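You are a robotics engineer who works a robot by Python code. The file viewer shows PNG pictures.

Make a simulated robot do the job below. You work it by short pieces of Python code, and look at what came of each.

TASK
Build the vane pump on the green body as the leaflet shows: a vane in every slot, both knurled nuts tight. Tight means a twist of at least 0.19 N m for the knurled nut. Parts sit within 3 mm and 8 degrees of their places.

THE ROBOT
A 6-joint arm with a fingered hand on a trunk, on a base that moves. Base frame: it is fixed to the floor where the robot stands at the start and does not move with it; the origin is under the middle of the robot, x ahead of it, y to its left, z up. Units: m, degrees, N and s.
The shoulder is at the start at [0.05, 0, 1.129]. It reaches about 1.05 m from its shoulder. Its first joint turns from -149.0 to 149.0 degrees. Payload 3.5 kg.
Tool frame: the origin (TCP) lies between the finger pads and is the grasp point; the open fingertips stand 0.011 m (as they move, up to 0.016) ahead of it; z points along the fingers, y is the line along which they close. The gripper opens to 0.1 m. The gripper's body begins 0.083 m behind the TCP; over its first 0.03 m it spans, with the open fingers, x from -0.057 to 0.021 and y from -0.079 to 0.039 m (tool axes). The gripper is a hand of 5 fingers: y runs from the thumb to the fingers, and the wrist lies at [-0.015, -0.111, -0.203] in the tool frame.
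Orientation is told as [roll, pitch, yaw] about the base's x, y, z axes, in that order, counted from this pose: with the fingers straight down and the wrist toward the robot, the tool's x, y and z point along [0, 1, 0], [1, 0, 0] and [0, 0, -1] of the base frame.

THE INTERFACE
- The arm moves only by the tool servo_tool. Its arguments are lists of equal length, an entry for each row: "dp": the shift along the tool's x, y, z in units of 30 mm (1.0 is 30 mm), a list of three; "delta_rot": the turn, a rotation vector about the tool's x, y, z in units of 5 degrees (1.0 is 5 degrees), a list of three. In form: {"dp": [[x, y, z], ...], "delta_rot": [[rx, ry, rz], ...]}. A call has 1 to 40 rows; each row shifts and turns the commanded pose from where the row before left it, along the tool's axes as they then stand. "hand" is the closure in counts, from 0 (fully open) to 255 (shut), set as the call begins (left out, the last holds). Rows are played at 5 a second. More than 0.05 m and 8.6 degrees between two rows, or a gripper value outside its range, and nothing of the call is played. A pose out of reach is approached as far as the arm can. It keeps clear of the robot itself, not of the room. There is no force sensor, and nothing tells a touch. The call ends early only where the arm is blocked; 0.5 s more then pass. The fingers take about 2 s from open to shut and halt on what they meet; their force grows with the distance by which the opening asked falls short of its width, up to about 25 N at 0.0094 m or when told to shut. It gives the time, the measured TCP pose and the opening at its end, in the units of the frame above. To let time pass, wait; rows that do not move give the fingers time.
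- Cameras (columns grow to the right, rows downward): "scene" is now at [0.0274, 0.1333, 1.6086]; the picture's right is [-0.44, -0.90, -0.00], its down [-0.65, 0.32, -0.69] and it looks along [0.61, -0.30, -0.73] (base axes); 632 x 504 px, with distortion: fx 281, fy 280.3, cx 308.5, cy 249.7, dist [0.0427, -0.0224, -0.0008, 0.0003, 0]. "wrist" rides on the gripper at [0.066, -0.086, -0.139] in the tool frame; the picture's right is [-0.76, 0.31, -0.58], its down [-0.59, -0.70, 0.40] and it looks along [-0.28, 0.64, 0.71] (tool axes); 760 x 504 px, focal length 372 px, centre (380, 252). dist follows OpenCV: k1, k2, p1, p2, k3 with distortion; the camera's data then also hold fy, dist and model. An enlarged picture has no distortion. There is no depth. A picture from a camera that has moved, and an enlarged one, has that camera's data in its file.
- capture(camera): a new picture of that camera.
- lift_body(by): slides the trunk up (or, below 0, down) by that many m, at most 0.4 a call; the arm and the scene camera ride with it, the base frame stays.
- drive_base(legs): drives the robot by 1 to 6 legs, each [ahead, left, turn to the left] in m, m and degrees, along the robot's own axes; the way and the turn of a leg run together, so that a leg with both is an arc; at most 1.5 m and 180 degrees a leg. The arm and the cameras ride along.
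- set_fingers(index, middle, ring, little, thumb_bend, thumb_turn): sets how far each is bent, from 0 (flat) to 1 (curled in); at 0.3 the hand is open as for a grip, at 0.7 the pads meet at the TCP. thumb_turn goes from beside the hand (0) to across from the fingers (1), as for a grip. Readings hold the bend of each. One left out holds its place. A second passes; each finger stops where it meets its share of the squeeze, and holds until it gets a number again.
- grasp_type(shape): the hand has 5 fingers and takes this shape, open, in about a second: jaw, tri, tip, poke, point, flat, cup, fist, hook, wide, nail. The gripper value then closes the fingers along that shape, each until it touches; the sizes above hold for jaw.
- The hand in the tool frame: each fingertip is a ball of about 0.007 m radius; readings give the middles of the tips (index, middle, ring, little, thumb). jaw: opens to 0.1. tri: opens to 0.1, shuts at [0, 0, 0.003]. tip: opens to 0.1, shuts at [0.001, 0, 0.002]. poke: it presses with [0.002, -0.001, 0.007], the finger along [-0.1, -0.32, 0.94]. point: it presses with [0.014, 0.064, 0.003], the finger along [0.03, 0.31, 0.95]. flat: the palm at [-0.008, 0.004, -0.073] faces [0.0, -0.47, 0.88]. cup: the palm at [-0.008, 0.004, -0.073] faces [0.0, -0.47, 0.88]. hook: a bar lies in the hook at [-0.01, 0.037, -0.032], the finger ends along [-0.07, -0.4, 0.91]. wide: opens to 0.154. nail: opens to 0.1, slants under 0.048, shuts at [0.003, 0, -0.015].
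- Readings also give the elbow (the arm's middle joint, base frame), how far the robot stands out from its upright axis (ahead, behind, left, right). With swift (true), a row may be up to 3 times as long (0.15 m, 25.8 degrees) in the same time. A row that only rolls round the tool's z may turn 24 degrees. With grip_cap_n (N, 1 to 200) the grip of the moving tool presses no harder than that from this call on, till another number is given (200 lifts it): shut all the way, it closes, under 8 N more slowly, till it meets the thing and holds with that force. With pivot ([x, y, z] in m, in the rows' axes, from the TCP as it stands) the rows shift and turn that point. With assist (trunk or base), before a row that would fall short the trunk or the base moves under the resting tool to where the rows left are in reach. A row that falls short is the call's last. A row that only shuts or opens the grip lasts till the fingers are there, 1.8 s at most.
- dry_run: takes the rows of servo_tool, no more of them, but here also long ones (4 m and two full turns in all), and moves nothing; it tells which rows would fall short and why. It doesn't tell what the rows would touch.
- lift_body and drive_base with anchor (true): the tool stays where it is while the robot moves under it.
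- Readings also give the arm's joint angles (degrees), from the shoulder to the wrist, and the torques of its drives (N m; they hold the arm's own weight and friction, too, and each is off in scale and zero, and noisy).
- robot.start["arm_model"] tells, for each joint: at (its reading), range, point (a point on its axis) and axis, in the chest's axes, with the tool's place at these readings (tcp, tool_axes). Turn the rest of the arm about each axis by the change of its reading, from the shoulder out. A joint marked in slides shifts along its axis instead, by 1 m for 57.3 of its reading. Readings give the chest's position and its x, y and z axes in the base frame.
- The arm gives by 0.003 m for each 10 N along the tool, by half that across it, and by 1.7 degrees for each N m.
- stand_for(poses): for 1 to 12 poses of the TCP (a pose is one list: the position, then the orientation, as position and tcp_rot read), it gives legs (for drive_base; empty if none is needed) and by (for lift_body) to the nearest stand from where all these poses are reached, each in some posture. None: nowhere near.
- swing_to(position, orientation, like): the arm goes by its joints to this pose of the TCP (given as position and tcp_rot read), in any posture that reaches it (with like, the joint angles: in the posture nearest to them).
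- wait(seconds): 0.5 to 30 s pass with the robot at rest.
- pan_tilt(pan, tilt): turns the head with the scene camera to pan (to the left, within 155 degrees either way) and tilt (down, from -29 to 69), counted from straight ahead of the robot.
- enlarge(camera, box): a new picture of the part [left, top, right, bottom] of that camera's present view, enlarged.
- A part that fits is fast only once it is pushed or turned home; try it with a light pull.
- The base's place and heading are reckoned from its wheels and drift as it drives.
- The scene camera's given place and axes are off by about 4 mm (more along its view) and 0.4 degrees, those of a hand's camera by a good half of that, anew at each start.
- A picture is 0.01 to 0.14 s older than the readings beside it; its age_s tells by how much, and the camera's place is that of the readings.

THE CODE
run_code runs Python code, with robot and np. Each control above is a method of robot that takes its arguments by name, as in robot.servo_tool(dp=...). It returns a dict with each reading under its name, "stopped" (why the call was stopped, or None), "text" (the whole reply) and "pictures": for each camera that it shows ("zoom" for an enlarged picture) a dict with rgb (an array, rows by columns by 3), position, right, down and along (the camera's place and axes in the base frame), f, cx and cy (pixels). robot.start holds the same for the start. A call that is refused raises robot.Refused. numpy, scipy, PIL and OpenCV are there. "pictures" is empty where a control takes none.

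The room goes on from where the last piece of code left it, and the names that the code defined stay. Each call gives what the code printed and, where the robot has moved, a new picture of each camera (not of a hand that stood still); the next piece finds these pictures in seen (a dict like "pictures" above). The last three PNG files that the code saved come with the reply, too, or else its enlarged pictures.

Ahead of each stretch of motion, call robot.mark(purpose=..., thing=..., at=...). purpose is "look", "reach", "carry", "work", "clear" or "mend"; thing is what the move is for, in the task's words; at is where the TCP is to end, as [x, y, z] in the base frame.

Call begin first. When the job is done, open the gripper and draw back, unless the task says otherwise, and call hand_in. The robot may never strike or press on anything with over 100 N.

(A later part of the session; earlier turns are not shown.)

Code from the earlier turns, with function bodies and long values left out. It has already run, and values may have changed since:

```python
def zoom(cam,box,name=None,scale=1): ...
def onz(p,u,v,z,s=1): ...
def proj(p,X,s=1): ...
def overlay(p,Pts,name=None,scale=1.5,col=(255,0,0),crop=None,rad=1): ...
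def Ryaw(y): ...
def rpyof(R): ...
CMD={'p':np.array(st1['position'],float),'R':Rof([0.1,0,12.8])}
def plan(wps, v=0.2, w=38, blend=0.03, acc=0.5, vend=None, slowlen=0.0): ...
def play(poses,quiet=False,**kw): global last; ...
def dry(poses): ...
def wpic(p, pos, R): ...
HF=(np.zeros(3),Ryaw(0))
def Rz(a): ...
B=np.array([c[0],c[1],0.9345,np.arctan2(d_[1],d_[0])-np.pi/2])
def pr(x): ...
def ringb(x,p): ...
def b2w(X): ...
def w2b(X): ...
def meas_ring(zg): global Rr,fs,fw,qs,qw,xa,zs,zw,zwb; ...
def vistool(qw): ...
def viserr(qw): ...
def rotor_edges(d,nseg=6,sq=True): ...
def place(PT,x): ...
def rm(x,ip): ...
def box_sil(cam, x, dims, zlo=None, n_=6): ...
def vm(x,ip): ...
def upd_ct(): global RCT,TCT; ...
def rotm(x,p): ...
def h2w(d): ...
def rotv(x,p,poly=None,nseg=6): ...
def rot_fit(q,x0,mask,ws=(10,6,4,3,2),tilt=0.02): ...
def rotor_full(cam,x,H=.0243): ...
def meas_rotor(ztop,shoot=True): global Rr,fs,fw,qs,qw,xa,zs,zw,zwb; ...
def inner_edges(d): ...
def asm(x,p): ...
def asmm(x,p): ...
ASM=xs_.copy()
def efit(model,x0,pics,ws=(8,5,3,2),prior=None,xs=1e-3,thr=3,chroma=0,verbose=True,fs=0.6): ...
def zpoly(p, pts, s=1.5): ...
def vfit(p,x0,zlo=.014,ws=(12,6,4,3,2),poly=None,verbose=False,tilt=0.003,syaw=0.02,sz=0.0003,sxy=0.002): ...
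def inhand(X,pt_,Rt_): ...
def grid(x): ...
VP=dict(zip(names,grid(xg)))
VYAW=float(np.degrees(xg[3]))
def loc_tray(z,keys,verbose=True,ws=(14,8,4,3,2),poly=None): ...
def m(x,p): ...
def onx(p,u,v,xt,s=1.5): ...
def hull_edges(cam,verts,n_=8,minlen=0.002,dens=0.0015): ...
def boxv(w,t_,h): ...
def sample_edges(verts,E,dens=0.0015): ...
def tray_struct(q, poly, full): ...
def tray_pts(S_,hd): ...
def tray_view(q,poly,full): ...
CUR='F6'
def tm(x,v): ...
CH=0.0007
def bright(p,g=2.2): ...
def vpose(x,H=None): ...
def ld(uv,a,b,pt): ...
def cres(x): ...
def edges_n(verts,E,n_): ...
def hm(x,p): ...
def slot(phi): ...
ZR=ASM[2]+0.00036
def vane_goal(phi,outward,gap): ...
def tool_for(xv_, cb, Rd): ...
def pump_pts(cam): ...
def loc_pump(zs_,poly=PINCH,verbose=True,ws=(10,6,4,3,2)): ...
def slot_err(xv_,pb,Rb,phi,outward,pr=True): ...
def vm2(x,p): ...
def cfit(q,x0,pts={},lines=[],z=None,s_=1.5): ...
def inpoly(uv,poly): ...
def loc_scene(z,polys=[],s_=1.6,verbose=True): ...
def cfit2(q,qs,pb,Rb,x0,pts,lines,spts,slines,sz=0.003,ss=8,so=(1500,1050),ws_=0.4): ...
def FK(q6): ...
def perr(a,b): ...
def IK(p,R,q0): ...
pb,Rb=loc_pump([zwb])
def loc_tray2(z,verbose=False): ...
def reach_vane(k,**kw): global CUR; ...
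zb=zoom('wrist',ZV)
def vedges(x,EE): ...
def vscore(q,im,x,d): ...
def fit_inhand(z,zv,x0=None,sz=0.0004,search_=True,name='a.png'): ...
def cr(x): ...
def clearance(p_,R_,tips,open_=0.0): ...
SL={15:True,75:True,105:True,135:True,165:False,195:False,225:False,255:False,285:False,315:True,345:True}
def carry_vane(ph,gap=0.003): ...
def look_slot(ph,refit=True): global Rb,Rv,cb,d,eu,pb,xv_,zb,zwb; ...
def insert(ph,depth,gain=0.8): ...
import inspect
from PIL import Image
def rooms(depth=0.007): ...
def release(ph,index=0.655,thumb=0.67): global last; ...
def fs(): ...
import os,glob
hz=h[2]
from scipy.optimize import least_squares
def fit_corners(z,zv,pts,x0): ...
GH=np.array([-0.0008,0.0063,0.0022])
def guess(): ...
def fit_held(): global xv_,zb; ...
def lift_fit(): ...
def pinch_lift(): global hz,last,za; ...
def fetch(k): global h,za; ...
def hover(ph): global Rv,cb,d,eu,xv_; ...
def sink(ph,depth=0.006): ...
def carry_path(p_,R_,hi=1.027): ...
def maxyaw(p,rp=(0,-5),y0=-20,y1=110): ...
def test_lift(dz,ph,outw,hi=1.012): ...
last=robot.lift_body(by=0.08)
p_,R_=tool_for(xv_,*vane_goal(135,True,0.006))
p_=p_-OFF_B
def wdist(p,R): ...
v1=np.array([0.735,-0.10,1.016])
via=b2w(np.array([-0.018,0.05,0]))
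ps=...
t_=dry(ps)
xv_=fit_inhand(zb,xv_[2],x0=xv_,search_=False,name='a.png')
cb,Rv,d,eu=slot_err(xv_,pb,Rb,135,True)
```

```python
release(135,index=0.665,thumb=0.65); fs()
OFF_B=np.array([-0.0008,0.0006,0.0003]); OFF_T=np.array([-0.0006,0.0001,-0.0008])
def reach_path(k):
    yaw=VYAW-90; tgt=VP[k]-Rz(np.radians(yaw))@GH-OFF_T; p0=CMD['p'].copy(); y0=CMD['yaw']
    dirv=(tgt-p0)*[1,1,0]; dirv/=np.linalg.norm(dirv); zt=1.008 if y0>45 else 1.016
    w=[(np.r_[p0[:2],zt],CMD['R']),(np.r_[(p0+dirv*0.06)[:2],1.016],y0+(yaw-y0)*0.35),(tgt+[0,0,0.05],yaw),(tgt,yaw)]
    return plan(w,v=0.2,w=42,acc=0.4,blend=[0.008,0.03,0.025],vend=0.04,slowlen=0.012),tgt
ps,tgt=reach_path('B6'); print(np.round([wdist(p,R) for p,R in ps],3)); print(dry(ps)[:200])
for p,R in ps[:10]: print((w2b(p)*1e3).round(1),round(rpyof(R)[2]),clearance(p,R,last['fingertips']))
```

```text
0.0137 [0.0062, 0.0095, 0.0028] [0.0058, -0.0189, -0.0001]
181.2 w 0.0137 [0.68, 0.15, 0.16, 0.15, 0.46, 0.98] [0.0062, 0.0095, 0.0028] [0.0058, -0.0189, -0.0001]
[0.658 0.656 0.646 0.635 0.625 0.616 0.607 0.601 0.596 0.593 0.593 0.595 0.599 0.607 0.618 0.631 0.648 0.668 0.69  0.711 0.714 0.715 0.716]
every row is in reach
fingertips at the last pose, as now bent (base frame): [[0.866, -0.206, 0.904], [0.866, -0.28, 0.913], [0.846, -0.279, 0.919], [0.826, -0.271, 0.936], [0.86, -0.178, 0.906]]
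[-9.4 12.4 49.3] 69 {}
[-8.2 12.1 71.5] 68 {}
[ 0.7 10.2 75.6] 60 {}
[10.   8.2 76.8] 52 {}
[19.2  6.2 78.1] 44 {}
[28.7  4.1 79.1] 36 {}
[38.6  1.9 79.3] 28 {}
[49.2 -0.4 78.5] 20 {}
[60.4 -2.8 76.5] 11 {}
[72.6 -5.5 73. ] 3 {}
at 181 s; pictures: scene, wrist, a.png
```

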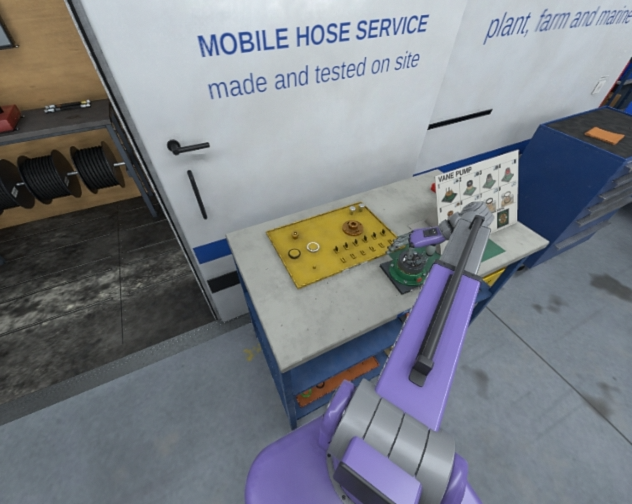

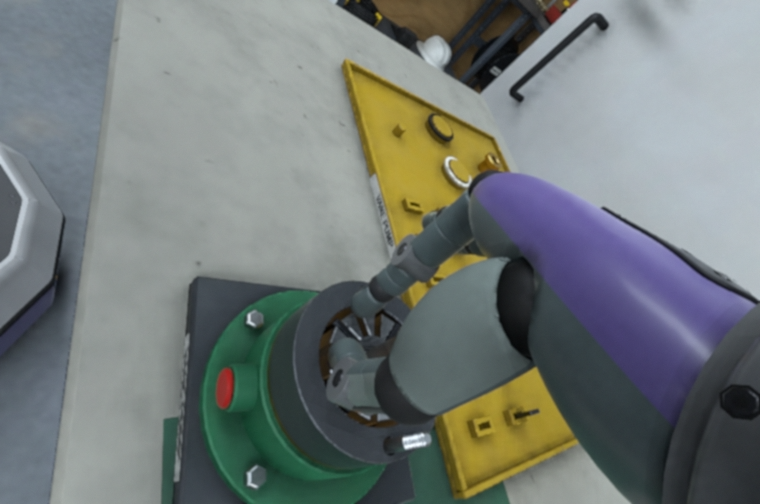

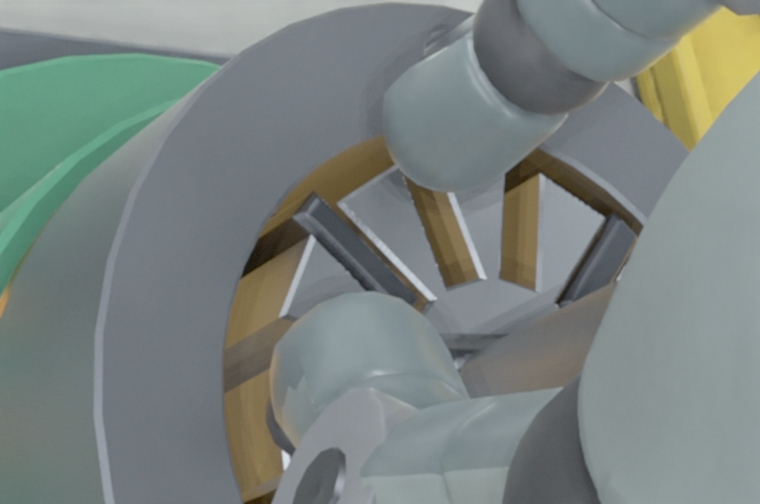

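```python
import json
fl=sorted(f for f in os.listdir('pics') if f.endswith('wrist.json'))
def loadpic(f):
    j=json.load(open('pics/'+f)); j['rgb']=np.asarray(Image.open('pics/'+f.replace('.json','.png')).convert('RGB')); return j
for f in fl[-9:]:
    j=loadpic(f); print(f,j['position'])
j=loadpic(fl[-4]); print(j.keys())
for uv in [(365,105),(385,92),(470,160),(462,190),(406,188)]:
    print(uv,np.round(onz(j,uv[0],uv[1],0.879) if onz.__code__.co_argcount==4 else onz(j,uv,0.879),3))
Image.fromarray(j['rgb'][0:260,300:600]).resize((900,780)).save('a.png')
```

```text
400_wrist.json [0.8041, 0.1061, 1.0729]
406_wrist.json [0.8041, 0.1061, 1.0729]
421_wrist.json [0.8041, 0.1061, 1.0729]
423_wrist.json [0.8045, 0.1045, 1.1535]
425_wrist.json [0.8045, 0.1045, 1.1535]
427_wrist.json [0.8045, 0.1045, 1.1535]
431_wrist.json [0.5453, -0.2528, 1.1165]
435_wrist.json [0.5449, -0.2528, 1.1051]
439_wrist.json [0.5448, -0.2527, 1.1052]
dict_keys(['position', 'right', 'down', 'along', 'f', 'cx', 'cy', 'age_s', 'rgb'])
Traceback (most recent call last):
  File "code151", line 9, in <module>
    print(uv,np.round(onz(j,uv[0],uv[1],0.879) if onz.__code__.co_argcount==4 else onz(j,uv,0.879),3))
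                                                                                   ~~~^^^^^^^^^^^^
TypeError: onz() missing 1 required positional argument: 'z'
at 181 s; pictures: none, as the robot has not moved
```

```python
def ONZ(p,u,v,z):
    dvec=np.array(p['along'])+np.array(p['right'])*(u-p['cx'])/p['f']+np.array(p['down'])*(v-p['cy'])/p['f']; o=np.array(p['position']); return o+dvec*(z-o[2])/dvec[2]
for uv in [(365,105),(385,92),(470,160),(462,190),(406,188)]: print(uv,np.round(ONZ(j,*uv,0.879),3))
Image.fromarray(j['rgb'][0:260,300:600]).resize((900,780)).save('a.png')
```

```text
(365, 105) [ 0.892 -0.321  0.879]
(385, 92) [ 0.894 -0.38   0.879]
(470, 160) [ 0.738 -0.443  0.879]
(462, 190) [ 0.72  -0.366  0.879]
(406, 188) [ 0.78  -0.269  0.879]
at 181 s; pictures: a.png
```

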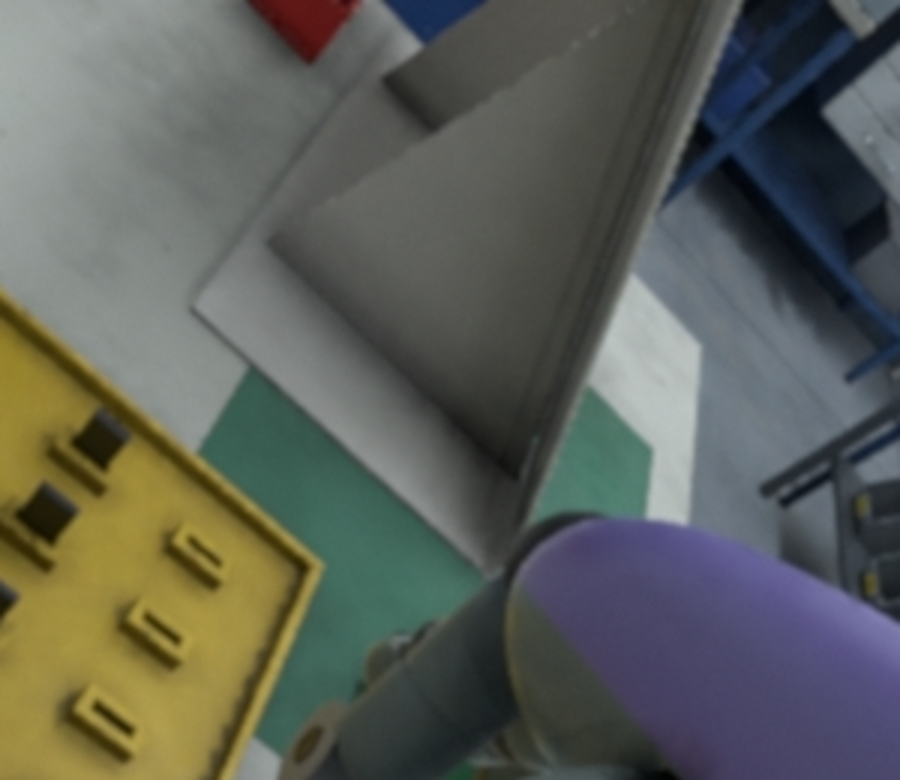

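```python
def reach_vane(k,**kw):
    global CUR; CUR=k
    ps,tgt=reach_path(k); t_=dry(ps)
    if not t_.startswith('every row'): print(t_,np.round([wdist(p,R) for p,R in ps],3)); raise SystemExit
    robot.mark(purpose='reach',thing='vane',at=list(tgt)); return play(ps,**kw)
SL[105]=False; SL[285]=True
if fetch('B6'): rooms(0.006)
```

```text
186.9 w 0.0137 [0.68, 0.15, 0.16, 0.15, 0.46, 0.98] [0.0062, 0.0095, 0.0028] [0.0058, -0.0189, -0.0001]
stopped None
tray fit n [82] med 0.28 sdz 0.37 off [-0.72 -1.68 -0.05] B6 in hand [-2.49  6.82  1.44]
clear index 2.9 thumb 7.3
188.1 w 0.0006 [0.7, 0.15, 0.16, 0.15, 0.47, 0.98] [0.0044, 0.0057, 0.0018] [0.0066, -0.0088, -0.0014]
tray fit n [82] med 0.34 sdz 0.36 off [-0.73 -1.66  0.16] B6 in hand [-2.47  6.83  1.23]
189.6 w 0.0 [0.71, 0.15, 0.16, 0.15, 0.47, 0.96] [0.0061, 0.0041, 0.001] [0.0092, -0.0093, -0.0015]
score 0.73 vane in hand [-4.05  8.55  0.83] [-3.9  3.5 75.7] n [59] med 0.27 sdz 0.31
vane in hand [-2.33  7.61  1.22] [ 8.1  0.3 77. ] n [50] med 0.26 sdz 0.34
taken [-4.05  8.55  0.83] [-3.9  3.5 75.7]
75 True [4.4 2.9 8.4] {} open3 {}
105 False [   4.4    2.9 -141.6] {'th-stL': 0.7, 'hubA-stL': 2.9, 'th2-stL': 4.0} open3 {'th-stL': 0.9}
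165 False [  4.4   2.9 -81.6] {} open3 {}
195 False [  4.4   2.9 -51.6] {} open3 {}
255 False [4.4 2.9 8.4] {'ix-stR': 4.0} open3 {}
285 True [   4.4    2.9 -141.6] {} open3 {'ix-stR': 3.9}
at 190 s; pictures: scene, wrist, a.png
```

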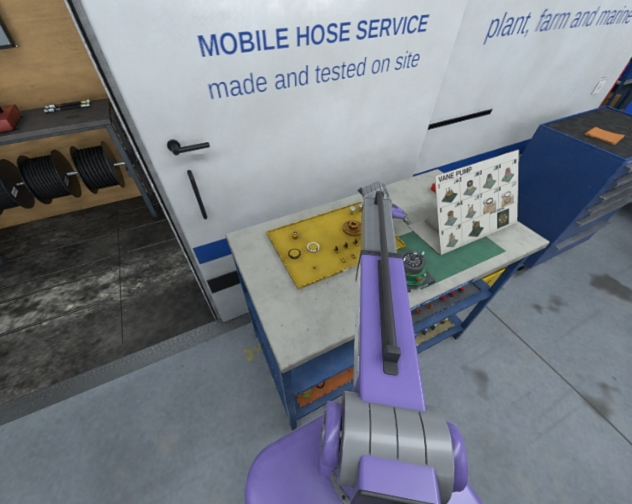

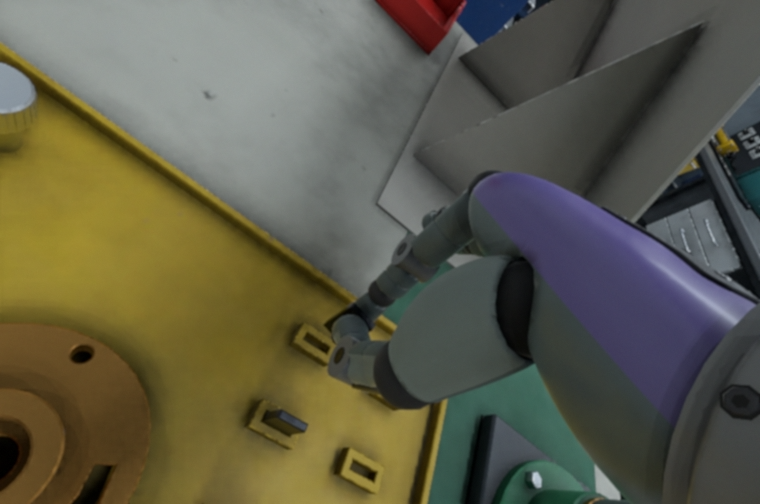

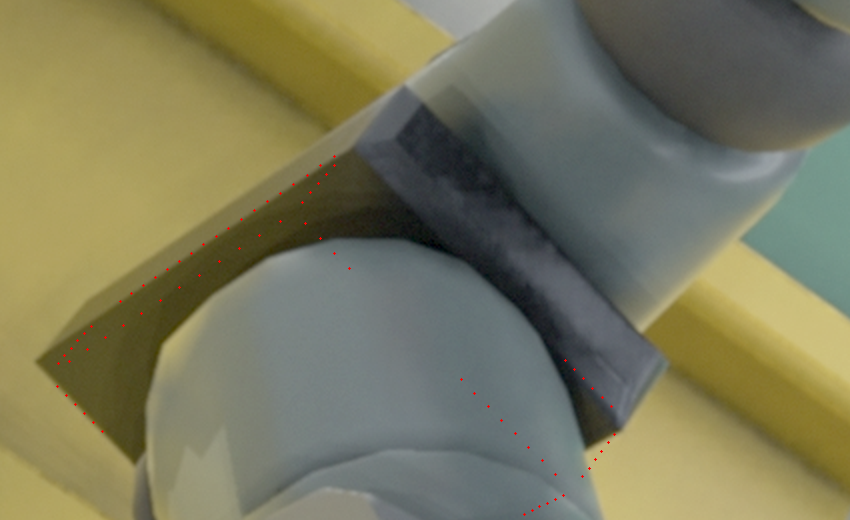

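```python
x1=fit_corners(zb,hz,{0:(355,147),1:(620,430),2:(668,365),3:(404,86),4:(37,362),7:(88,300)},guess())
print((x1[:3]*1e3).round(2),np.degrees(x1[3:]).round(1))
xv_=fit_inhand(zb,hz,x0=x1,search_=False); rooms(0.006)
```

```text
corner res [ 0.2 -0.1  0.8 -0.5 -1.3  0.1 -0.   0.6  0.5 -1.1 -0.3  1.   0.4]
[-0.89  7.76  1.3 ] [ 4.9  1.4 75.3]
vane in hand [-1.05  8.03  1.9 ] [ 5.6  1.5 75.8] n [75] med 0.29 sdz 0.27
75 True [ 0.  -5.8  8.4] {} open3 {}
105 False [   0.    -5.8 -141.6] {'th-stL': 1.8} open3 {'th-stL': 1.9}
165 False [  0.   -5.8 -81.6] {} open3 {}
195 False [  0.   -5.8 -51.6] {} open3 {}
255 False [ 0.  -5.8  8.4] {} open3 {}
285 True [   0.    -5.8 -141.6] {} open3 {'ix-stR': 3.6}
at 190 s; pictures: a.png
```

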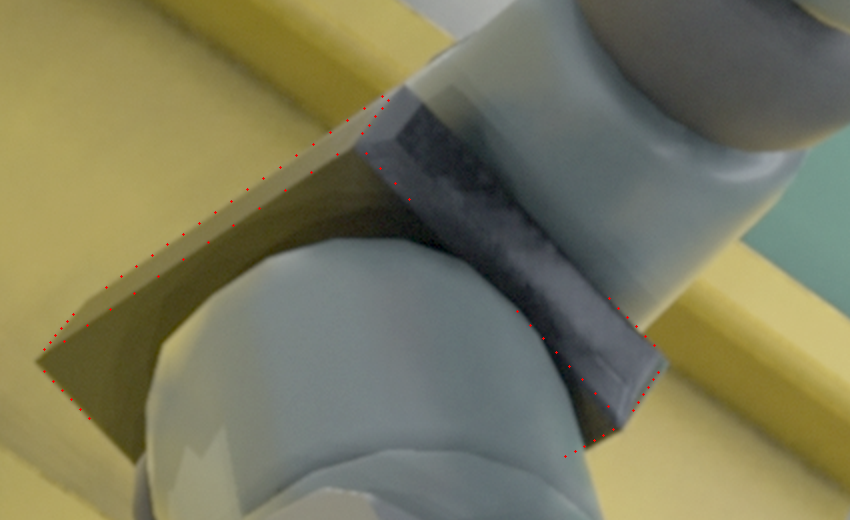

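```python
hover(165)
```

```text
t=192.6 rows=13 pos=[0.6225, -0.1983, 0.9873] rot=[-0.1, -5.8, -81.5] err_mm=[-0.9 -1.8  1.9] err_deg=[-0.03  0.13  0.11] w=0.0 stop=None
   q=[41.8, 86.3, 0.0, 0.8, -37.4, -62.5, 63.0] tq=[0.55, 18.95, 0.49, -1.99, -0.6, 0.53, -0.02] chestz=1.2086
pump fit n [278] med 0.44 sd [0.05 0.09 0.11] off [-0.85 -1.2   1.88]
slot 165: radial -0.07 tang 1.80 gap 4.56 mm; tilt_u -0.0 tilt_t 0.2 yaw 0.1
192.6 w 0.0 [0.71, 0.15, 0.16, 0.15, 0.47, 0.96] [0.0061, 0.0041, 0.001] [0.0092, -0.0093, -0.0015]
vane in hand [-1.45  8.31  2.38] [ 5.1  1.4 75.9] n [76] med 0.41 sdz 0.25
slot 165: radial -0.25 tang 1.52 gap 5.00 mm; tilt_u -0.6 tilt_t 0.1 yaw 0.2
at 193 s; pictures: scene, wrist, b.png, a.png
```

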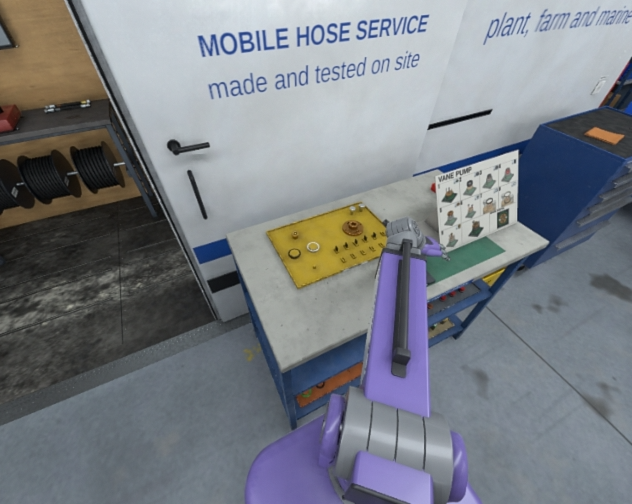

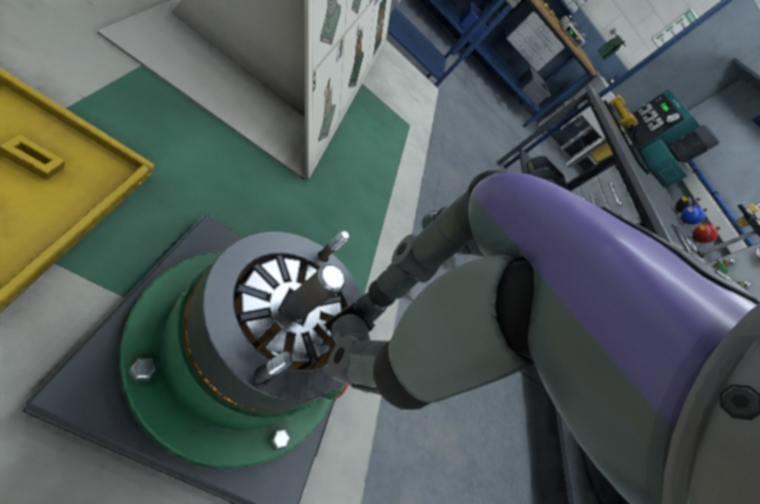

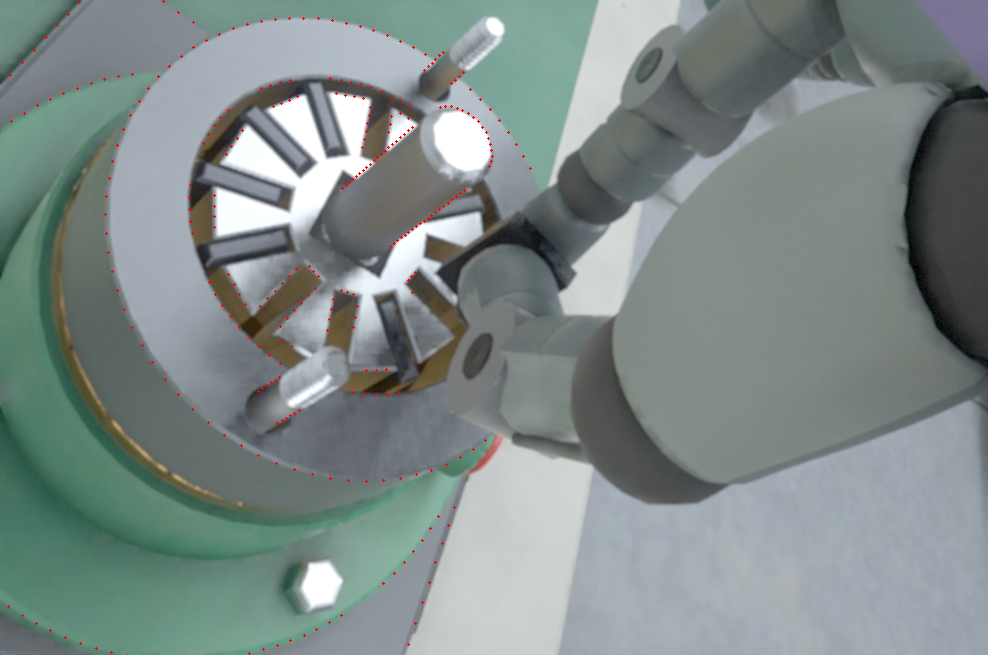

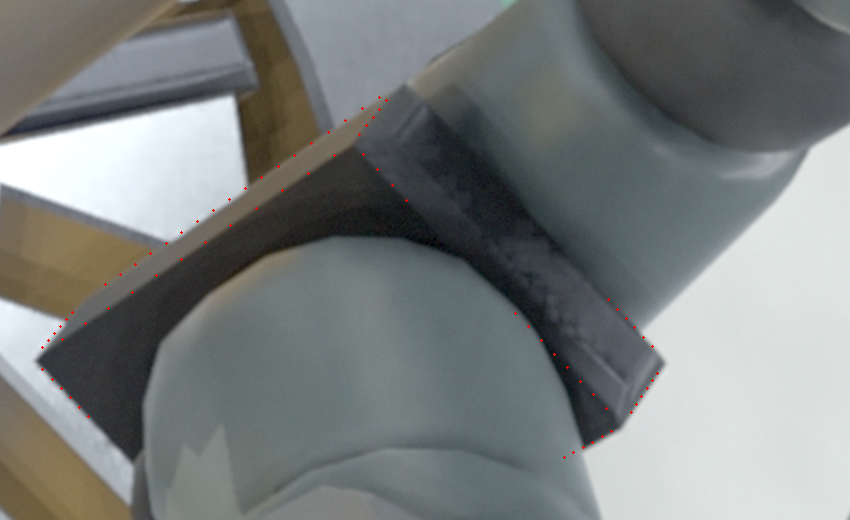

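```python
def nudge(ph,gap=0.0016,gain=0.85):
    global cb,Rv,d,eu
    a=slot(ph)[1]+B[3]; g=d[2]-ZR-CH
    p1=CMD['p']+Rz(a)@np.array([-d[0],-d[1],0])*gain+[0,0,-max(g-gap,0)]
    play([((CMD['p']+p1)/2,CMD['R']),(p1,CMD['R'])]); look_slot(ph)
xv_[:3]=xv_[:3]+np.array([0.0002,-0.00014,-0.00024]); cb,Rv,d,eu=slot_err(xv_,pb,Rb,165,SL[165])
nudge(165)
```

```text
slot 165: radial -0.17 tang 1.77 gap 4.78 mm; tilt_u -0.6 tilt_t 0.1 yaw 0.2
t=193.3 rows=2 pos=[0.6223, -0.1966, 0.9828] rot=[-0.1, -5.8, -81.5] err_mm=[-1.1 -1.7  0.6] err_deg=[-0.03  0.13  0.11] w=0.0 stop=None
   q=[41.6, 85.8, 0.0, 0.7, -37.6, -62.3, 63.5] tq=[0.03, 18.78, 0.56, -1.86, -0.68, 0.54, -0.02] chestz=1.2086
pump fit n [281] med 0.42 sd [0.04 0.09 0.11] off [-1.26 -0.7   1.36]
slot 165: radial 0.43 tang -0.19 gap 1.08 mm; tilt_u -0.6 tilt_t 0.1 yaw 0.2
at 193 s; pictures: scene, wrist, a.png, b.png
```

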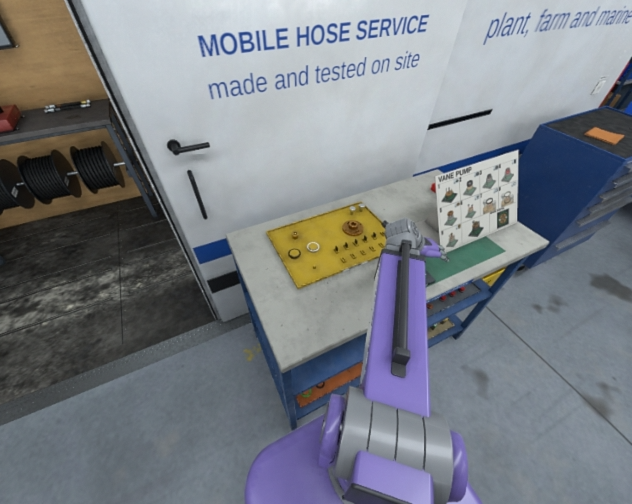

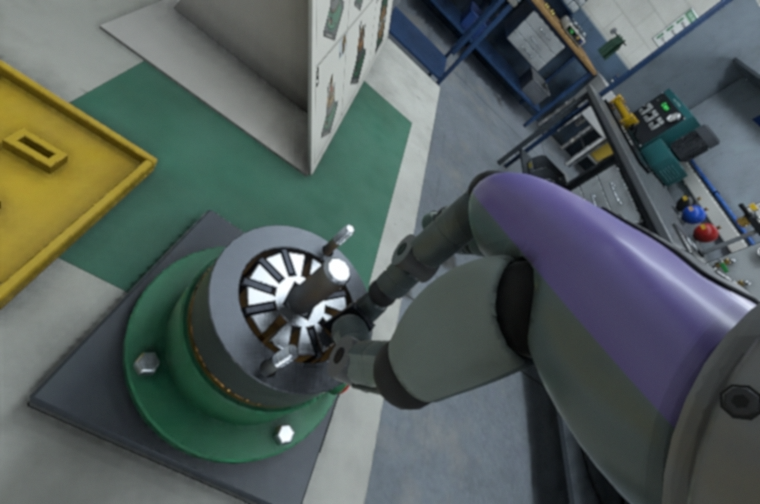

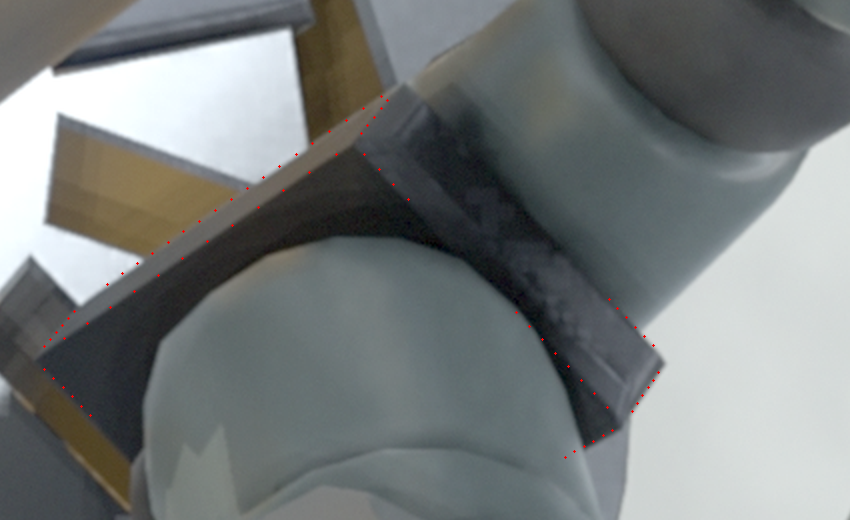

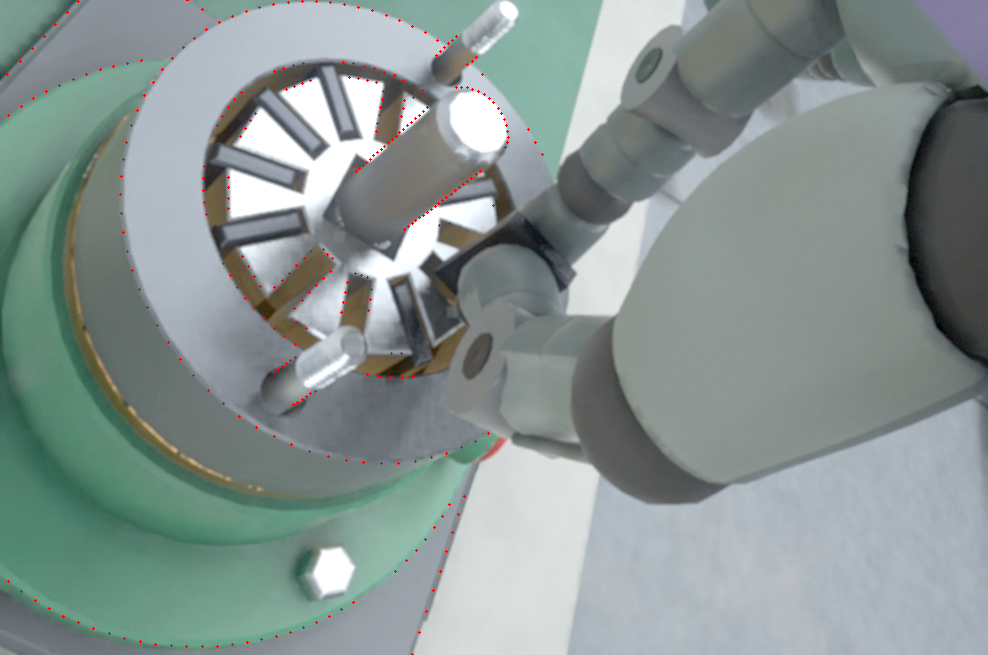

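```python
def sink_release(ph,index=0.655,thumb=0.65,depth=0.0065):
    dd,x2=sink(ph,depth)
    slip=np.abs(x2[:3]-xv_[:3]).max(); rot=np.degrees(np.abs(x2[3:]-xv_[3:]).max())
    print('slip %.2f rot %.1f'%(slip*1e3,rot))
    if last['stopped'] is None and slip<0.001 and rot<4 and dd[2]-ZR-CH<-0.004 and efit.n[0]>50 and efit.med<0.6:
        Image.open('a.png').save('b.png'); release(ph,index,thumb); fs(); return True
    print('NOT released'); return False
sink_release(165)
```

```text
t=194.7 rows=5 pos=[0.6229, -0.1967, 0.9769] rot=[-0.1, -5.8, -81.5] err_mm=[-0.7 -1.6  2.3] err_deg=[-0.03  0.13  0.11] w=0.0 stop=None
   q=[41.7, 85.1, 0.0, 0.7, -37.8, -61.7, 63.9] tq=[0.15, 16.94, 0.44, -2.72, -0.52, 0.53, -0.11] chestz=1.2086
pump fit n [260] med 0.49 sd [0.04 0.1  0.12] off [-1.4  -0.81  2.65]
slot 165: radial 0.32 tang 0.02 gap -5.21 mm; tilt_u -0.5 tilt_t 0.1 yaw 0.3
194.7 w 0.0 [0.72, 0.15, 0.16, 0.15, 0.47, 0.96] [0.0063, 0.004, 0.0012] [0.01, -0.0078, -0.0012]
vane in hand [-1.4   8.55  2.35] [ 4.8  2.  75. ] n [49] med 0.49 sdz 0.33
slot 165: radial 0.20 tang -0.15 gap -5.02 mm; tilt_u -0.8 tilt_t 0.6 yaw -0.7
slip 0.38 rot 0.9
NOT released
at 195 s; pictures: scene, wrist, a.png, b.png
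```

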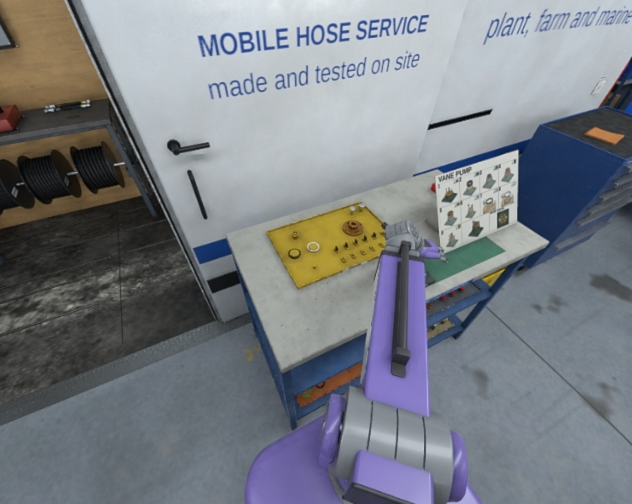

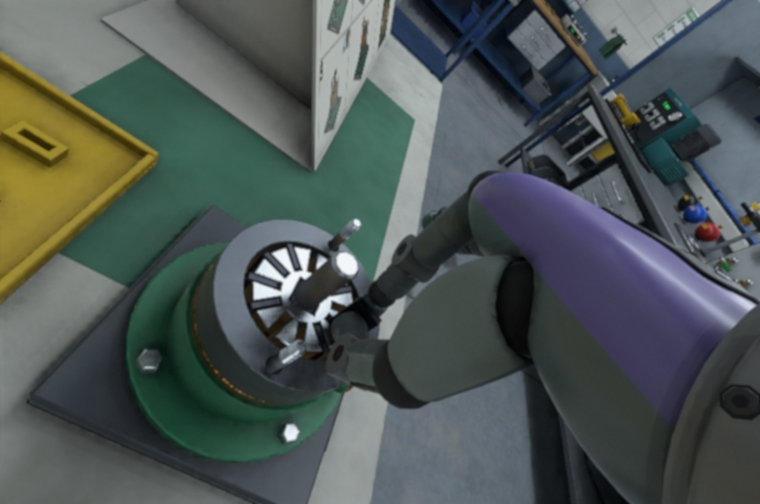

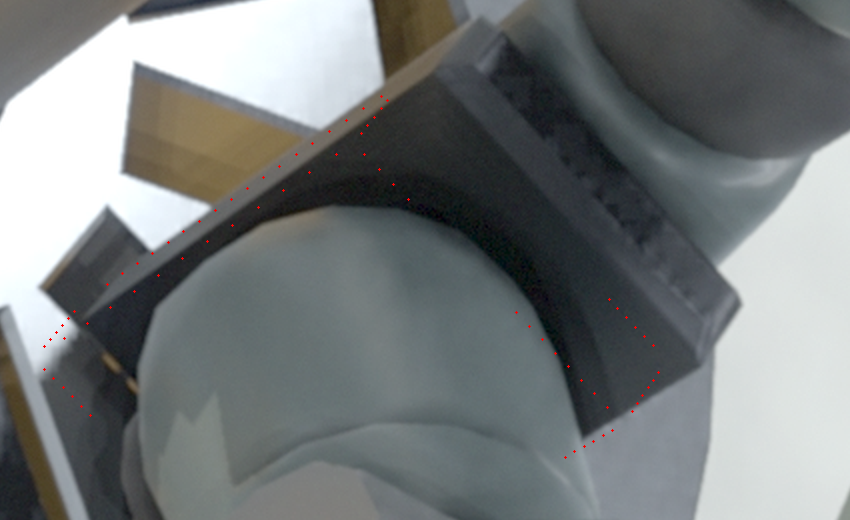

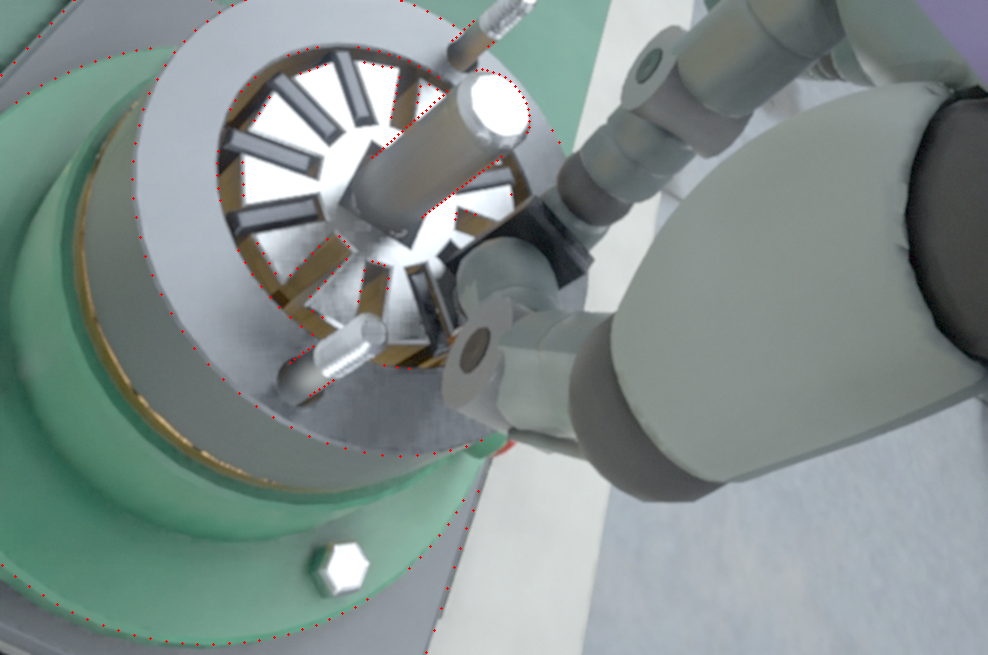

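```python
def fit_corners2(z,pts,x0):
    q=wpic(z,*HF); ids=list(pts); uv=(np.array([pts[i] for i in ids],float)+[300,180])/2
    o=least_squares(lambda x:np.r_[(proj(q,vpose(x)[ids])-uv).ravel(),(x[2]-x0[2])/0.002],x0,x_scale=[.001]*3+[.03]*3)
    print('corner res',o.fun.round(1)); return o.x
x0=xv_.copy(); x0[2]+=0.005
x1=fit_corners2(zb,{0:(437,72),1:(700,367),2:(741,305),3:(480,16),4:(85,318)},x0)
print((x1[:3]*1e3).round(2),np.degrees(x1[3:]).round(1))
x2=fit_inhand(zb,x1[2],x0=x1,search_=False,sz=0.001); slot_err(x2,pb,Rb,165,False)
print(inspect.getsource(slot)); print(slot(165)); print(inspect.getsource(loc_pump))
zz=zoom('wrist',[270,280,370,380]); Image.fromarray(bright(zz)['rgb']).save('b.png')
```

```text
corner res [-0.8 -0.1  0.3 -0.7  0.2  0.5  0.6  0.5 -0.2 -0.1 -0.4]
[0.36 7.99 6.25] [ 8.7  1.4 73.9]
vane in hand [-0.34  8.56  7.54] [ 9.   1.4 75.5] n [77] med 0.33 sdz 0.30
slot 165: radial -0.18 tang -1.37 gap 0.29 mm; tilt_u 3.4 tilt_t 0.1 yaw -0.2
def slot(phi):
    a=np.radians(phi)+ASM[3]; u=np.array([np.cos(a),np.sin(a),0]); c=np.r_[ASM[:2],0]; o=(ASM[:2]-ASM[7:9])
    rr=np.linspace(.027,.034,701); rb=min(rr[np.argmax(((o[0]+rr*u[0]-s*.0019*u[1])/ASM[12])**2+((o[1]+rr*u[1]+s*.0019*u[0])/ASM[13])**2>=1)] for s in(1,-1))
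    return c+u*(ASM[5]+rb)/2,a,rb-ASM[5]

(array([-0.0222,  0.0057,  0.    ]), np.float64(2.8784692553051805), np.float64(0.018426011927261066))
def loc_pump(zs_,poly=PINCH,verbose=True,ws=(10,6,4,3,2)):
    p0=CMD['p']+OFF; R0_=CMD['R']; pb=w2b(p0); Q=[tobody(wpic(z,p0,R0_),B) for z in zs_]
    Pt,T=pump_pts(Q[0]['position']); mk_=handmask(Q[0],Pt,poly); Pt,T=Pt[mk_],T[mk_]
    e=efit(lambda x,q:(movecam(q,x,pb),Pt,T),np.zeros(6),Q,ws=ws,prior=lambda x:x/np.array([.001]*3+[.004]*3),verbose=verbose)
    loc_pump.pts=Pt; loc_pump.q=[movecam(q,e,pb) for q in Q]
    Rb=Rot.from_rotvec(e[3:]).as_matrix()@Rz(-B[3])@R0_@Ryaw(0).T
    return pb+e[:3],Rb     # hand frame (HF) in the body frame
at 195 s; pictures: a.png, b.png
```

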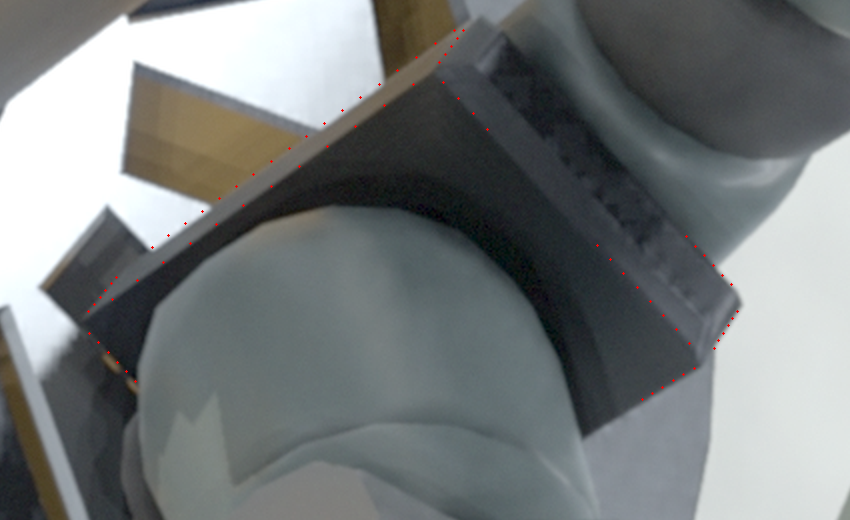

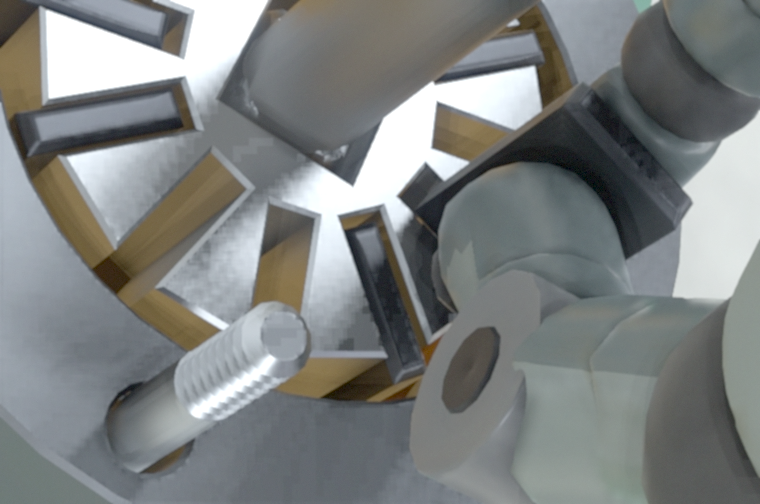

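```python
def qbody(z,pb,Rb):
    q=wpic(z,*HF); q=dict(q)
    q['position']=pb+Rb@np.array(q['position'])
    for k in('right','down','along'): q[k]=Rb@np.array(q[k])
    return q
def slot_pts(phs,n=10):
    out=[]
    for ph in phs:
        a=np.radians(ph)+ASM[3]; R_=Rz(a); c=np.r_[ASM[:2],ZR]; w=0.0023; r0=ASM[5]; r1=0.026
        for A,B_ in (((r0,w),(r1,w)),((r0,-w),(r1,-w)),((r0,-w),(r0,w))):
            out.append(c+np.linspace([*A,0],[*B_,0],n)@R_.T)
    return np.vstack(out)
print(ASM)
overlay(bright(qbody(zz,pb,Rb)),slot_pts(range(15,360,30)),'a.png',scale=2)
```

```text
[-0.0003 -0.0002  0.0257 -0.0013  0.0269  0.0135  0.0046 -0.0008  0.0002  0.0259 -0.0276  0.0438  0.0315  0.0297]
at 195 s; pictures: a.png
```

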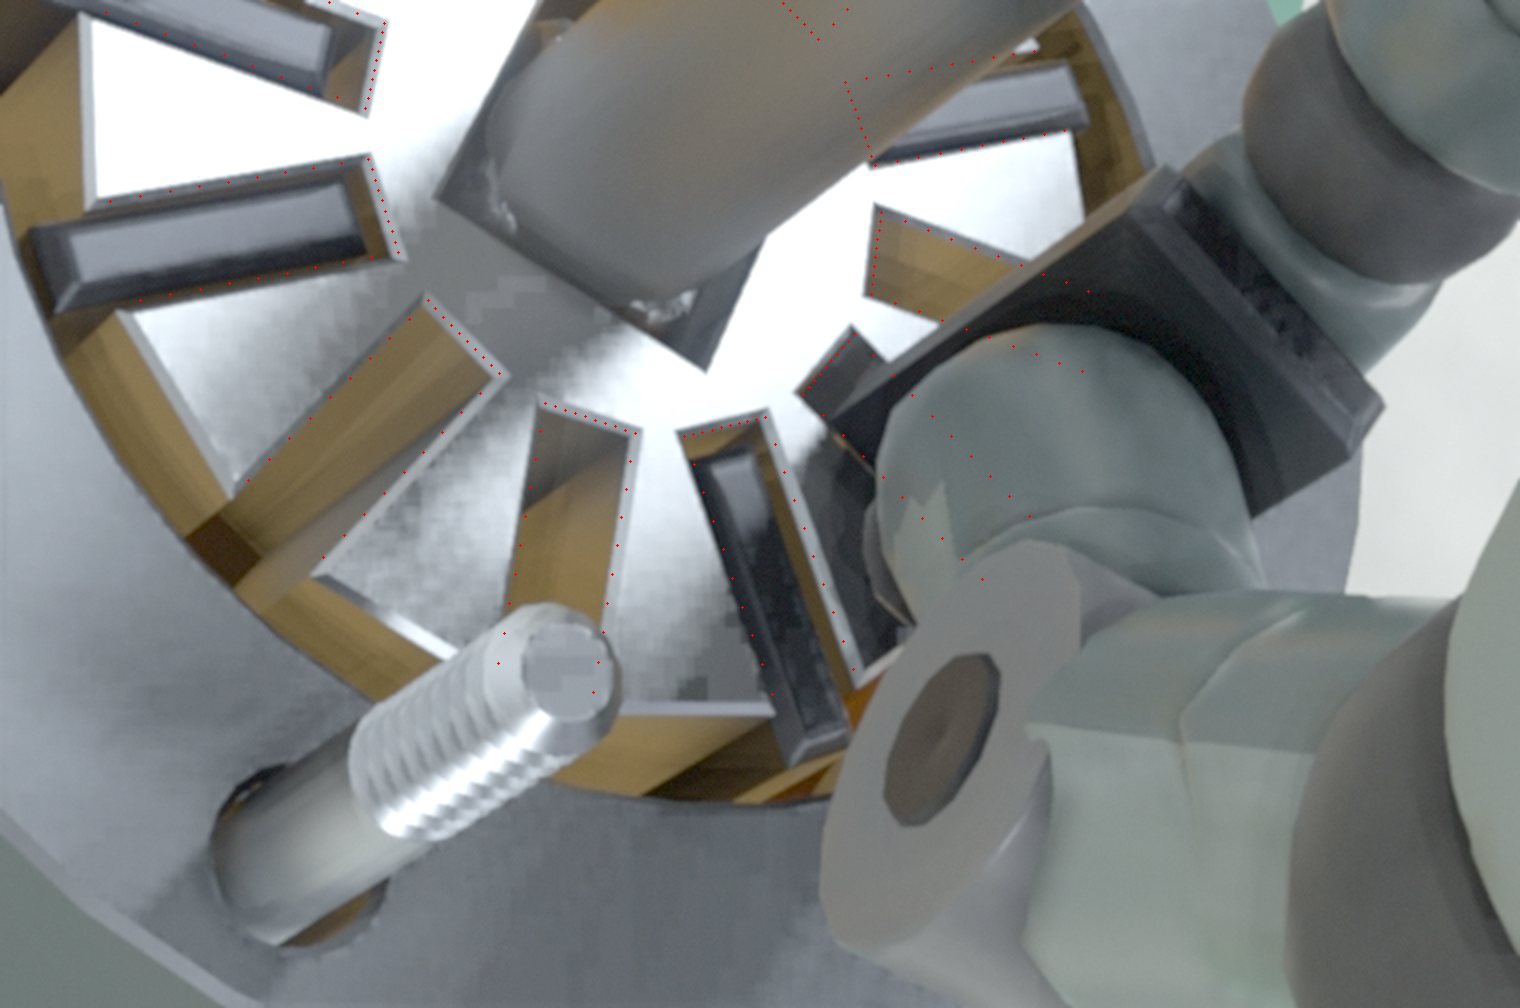

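```python
xv_=x2
p_,R_=tool_for(xv_,*vane_goal(165,False,0.002)); p_=p_-np.array([-0.0013,-0.0008,0.0014])
print((p_-CMD['p'])*1e3,rpyof(R_))
robot.mark(purpose='mend',thing='vane into a rotor slot',at=list(p_-[0,0,0.007]))
play([(CMD['p']+[0,0,0.003],CMD['R']),(p_+[0,0,0.0003],R_),(p_,R_)]); look_slot(165); fs()
xv_=fit_inhand(zb,xv_[2],x0=xv_,search_=False,name='a.png'); cb,Rv,d,eu=slot_err(xv_,pb,Rb,165,False)
```

```text
[-0.3264 -0.3953  3.1875] [ -0.9112  -9.0617 -81.1967]
t=195.7 rows=3 pos=[0.6218, -0.1955, 0.9791] rot=[-0.7, -9.3, -81.4] err_mm=[-1.5 -0.   1.3] err_deg=[-0.2  -0.24 -0.17] w=0.0 stop=None
   q=[40.4, 84.4, 0.0, 0.4, -42.4, -61.0, 67.0] tq=[-0.23, 17.88, 0.44, -3.07, -0.81, 0.48, 0.0] chestz=1.2086
pump fit n [243] med 0.45 sd [0.04 0.1  0.11] off [-1.79 -0.13  2.29]
slot 165: radial 0.52 tang -0.53 gap 2.89 mm; tilt_u -0.2 tilt_t -0.1 yaw -0.1
195.7 w 0.0 [0.72, 0.15, 0.16, 0.15, 0.47, 0.96] [0.0063, 0.004, 0.0012] [0.01, -0.0078, -0.0012]
vane in hand [-0.66  8.65  7.41] [ 8.6  1.9 73.9] n [75] med 0.29 sdz 0.24
slot 165: radial 0.63 tang -0.71 gap 2.71 mm; tilt_u -0.6 tilt_t 0.2 yaw -1.7
at 196 s; pictures: scene, wrist, b.png, a.png
```

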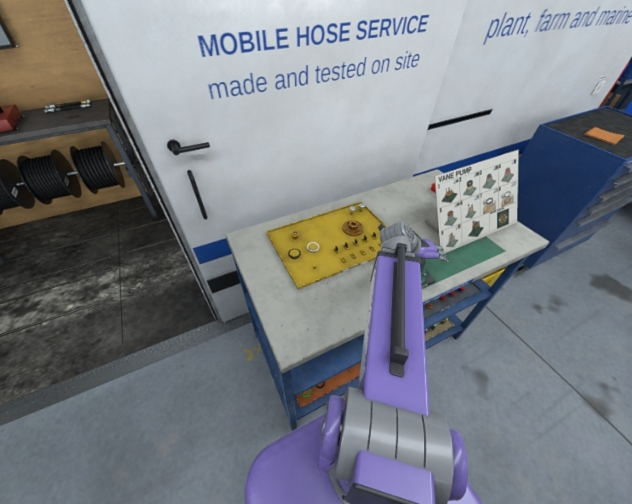

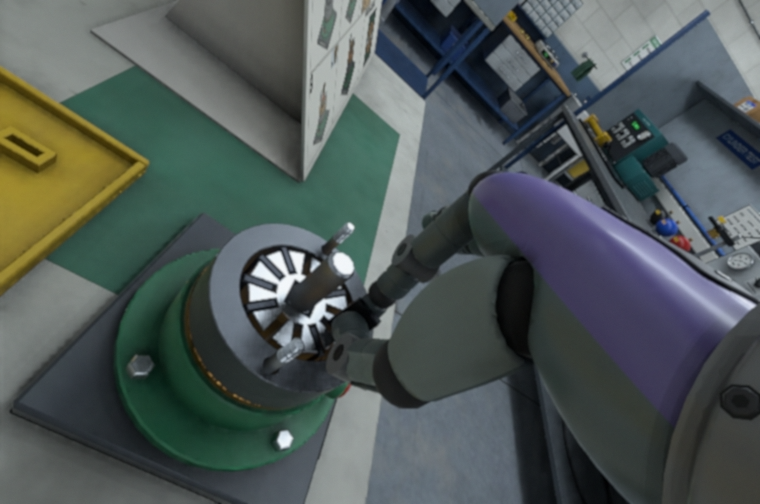

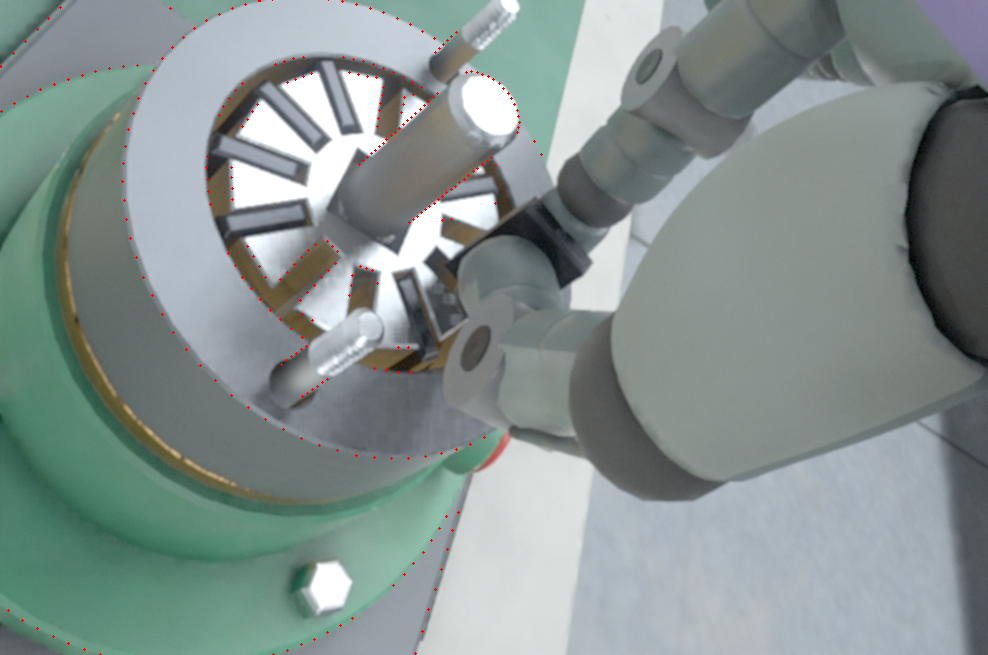

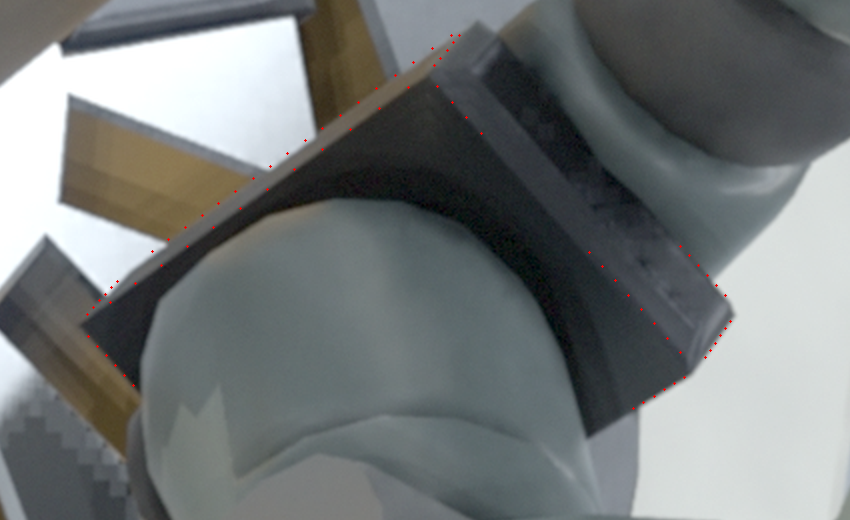

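```python
d[1]=-0.0008; d[0]=0.00055
nudge(165,gap=0.0013,gain=1.0)
xv_=fit_inhand(zb,xv_[2],x0=xv_,search_=False,name='a.png'); cb,Rv,d,eu=slot_err(xv_,pb,Rb,165,False)
```

```text
t=196.4 rows=2 pos=[0.6217, -0.1982, 0.9783] rot=[-0.7, -9.3, -81.4] err_mm=[-2.1 -1.9  1.9] err_deg=[-0.2  -0.24 -0.17] w=0.0 stop=None
   q=[40.5, 84.2, 0.0, 0.5, -42.4, -60.8, 67.0] tq=[0.63, 18.64, 0.78, -3.07, -0.81, 0.58, 0.02] chestz=1.2086
pump fit n [239] med 0.47 sd [0.04 0.1  0.11] off [-1.88 -0.41  1.82]
slot 165: radial 0.16 tang 0.37 gap 0.82 mm; tilt_u -0.6 tilt_t 0.2 yaw -1.7
vane in hand [-0.64  8.63  7.38] [ 8.6  1.9 73.8] n [76] med 0.33 sdz 0.24
slot 165: radial 0.16 tang 0.40 gap 0.79 mm; tilt_u -0.6 tilt_t 0.2 yaw -1.8
at 196 s; pictures: scene, wrist, b.png, a.png
```

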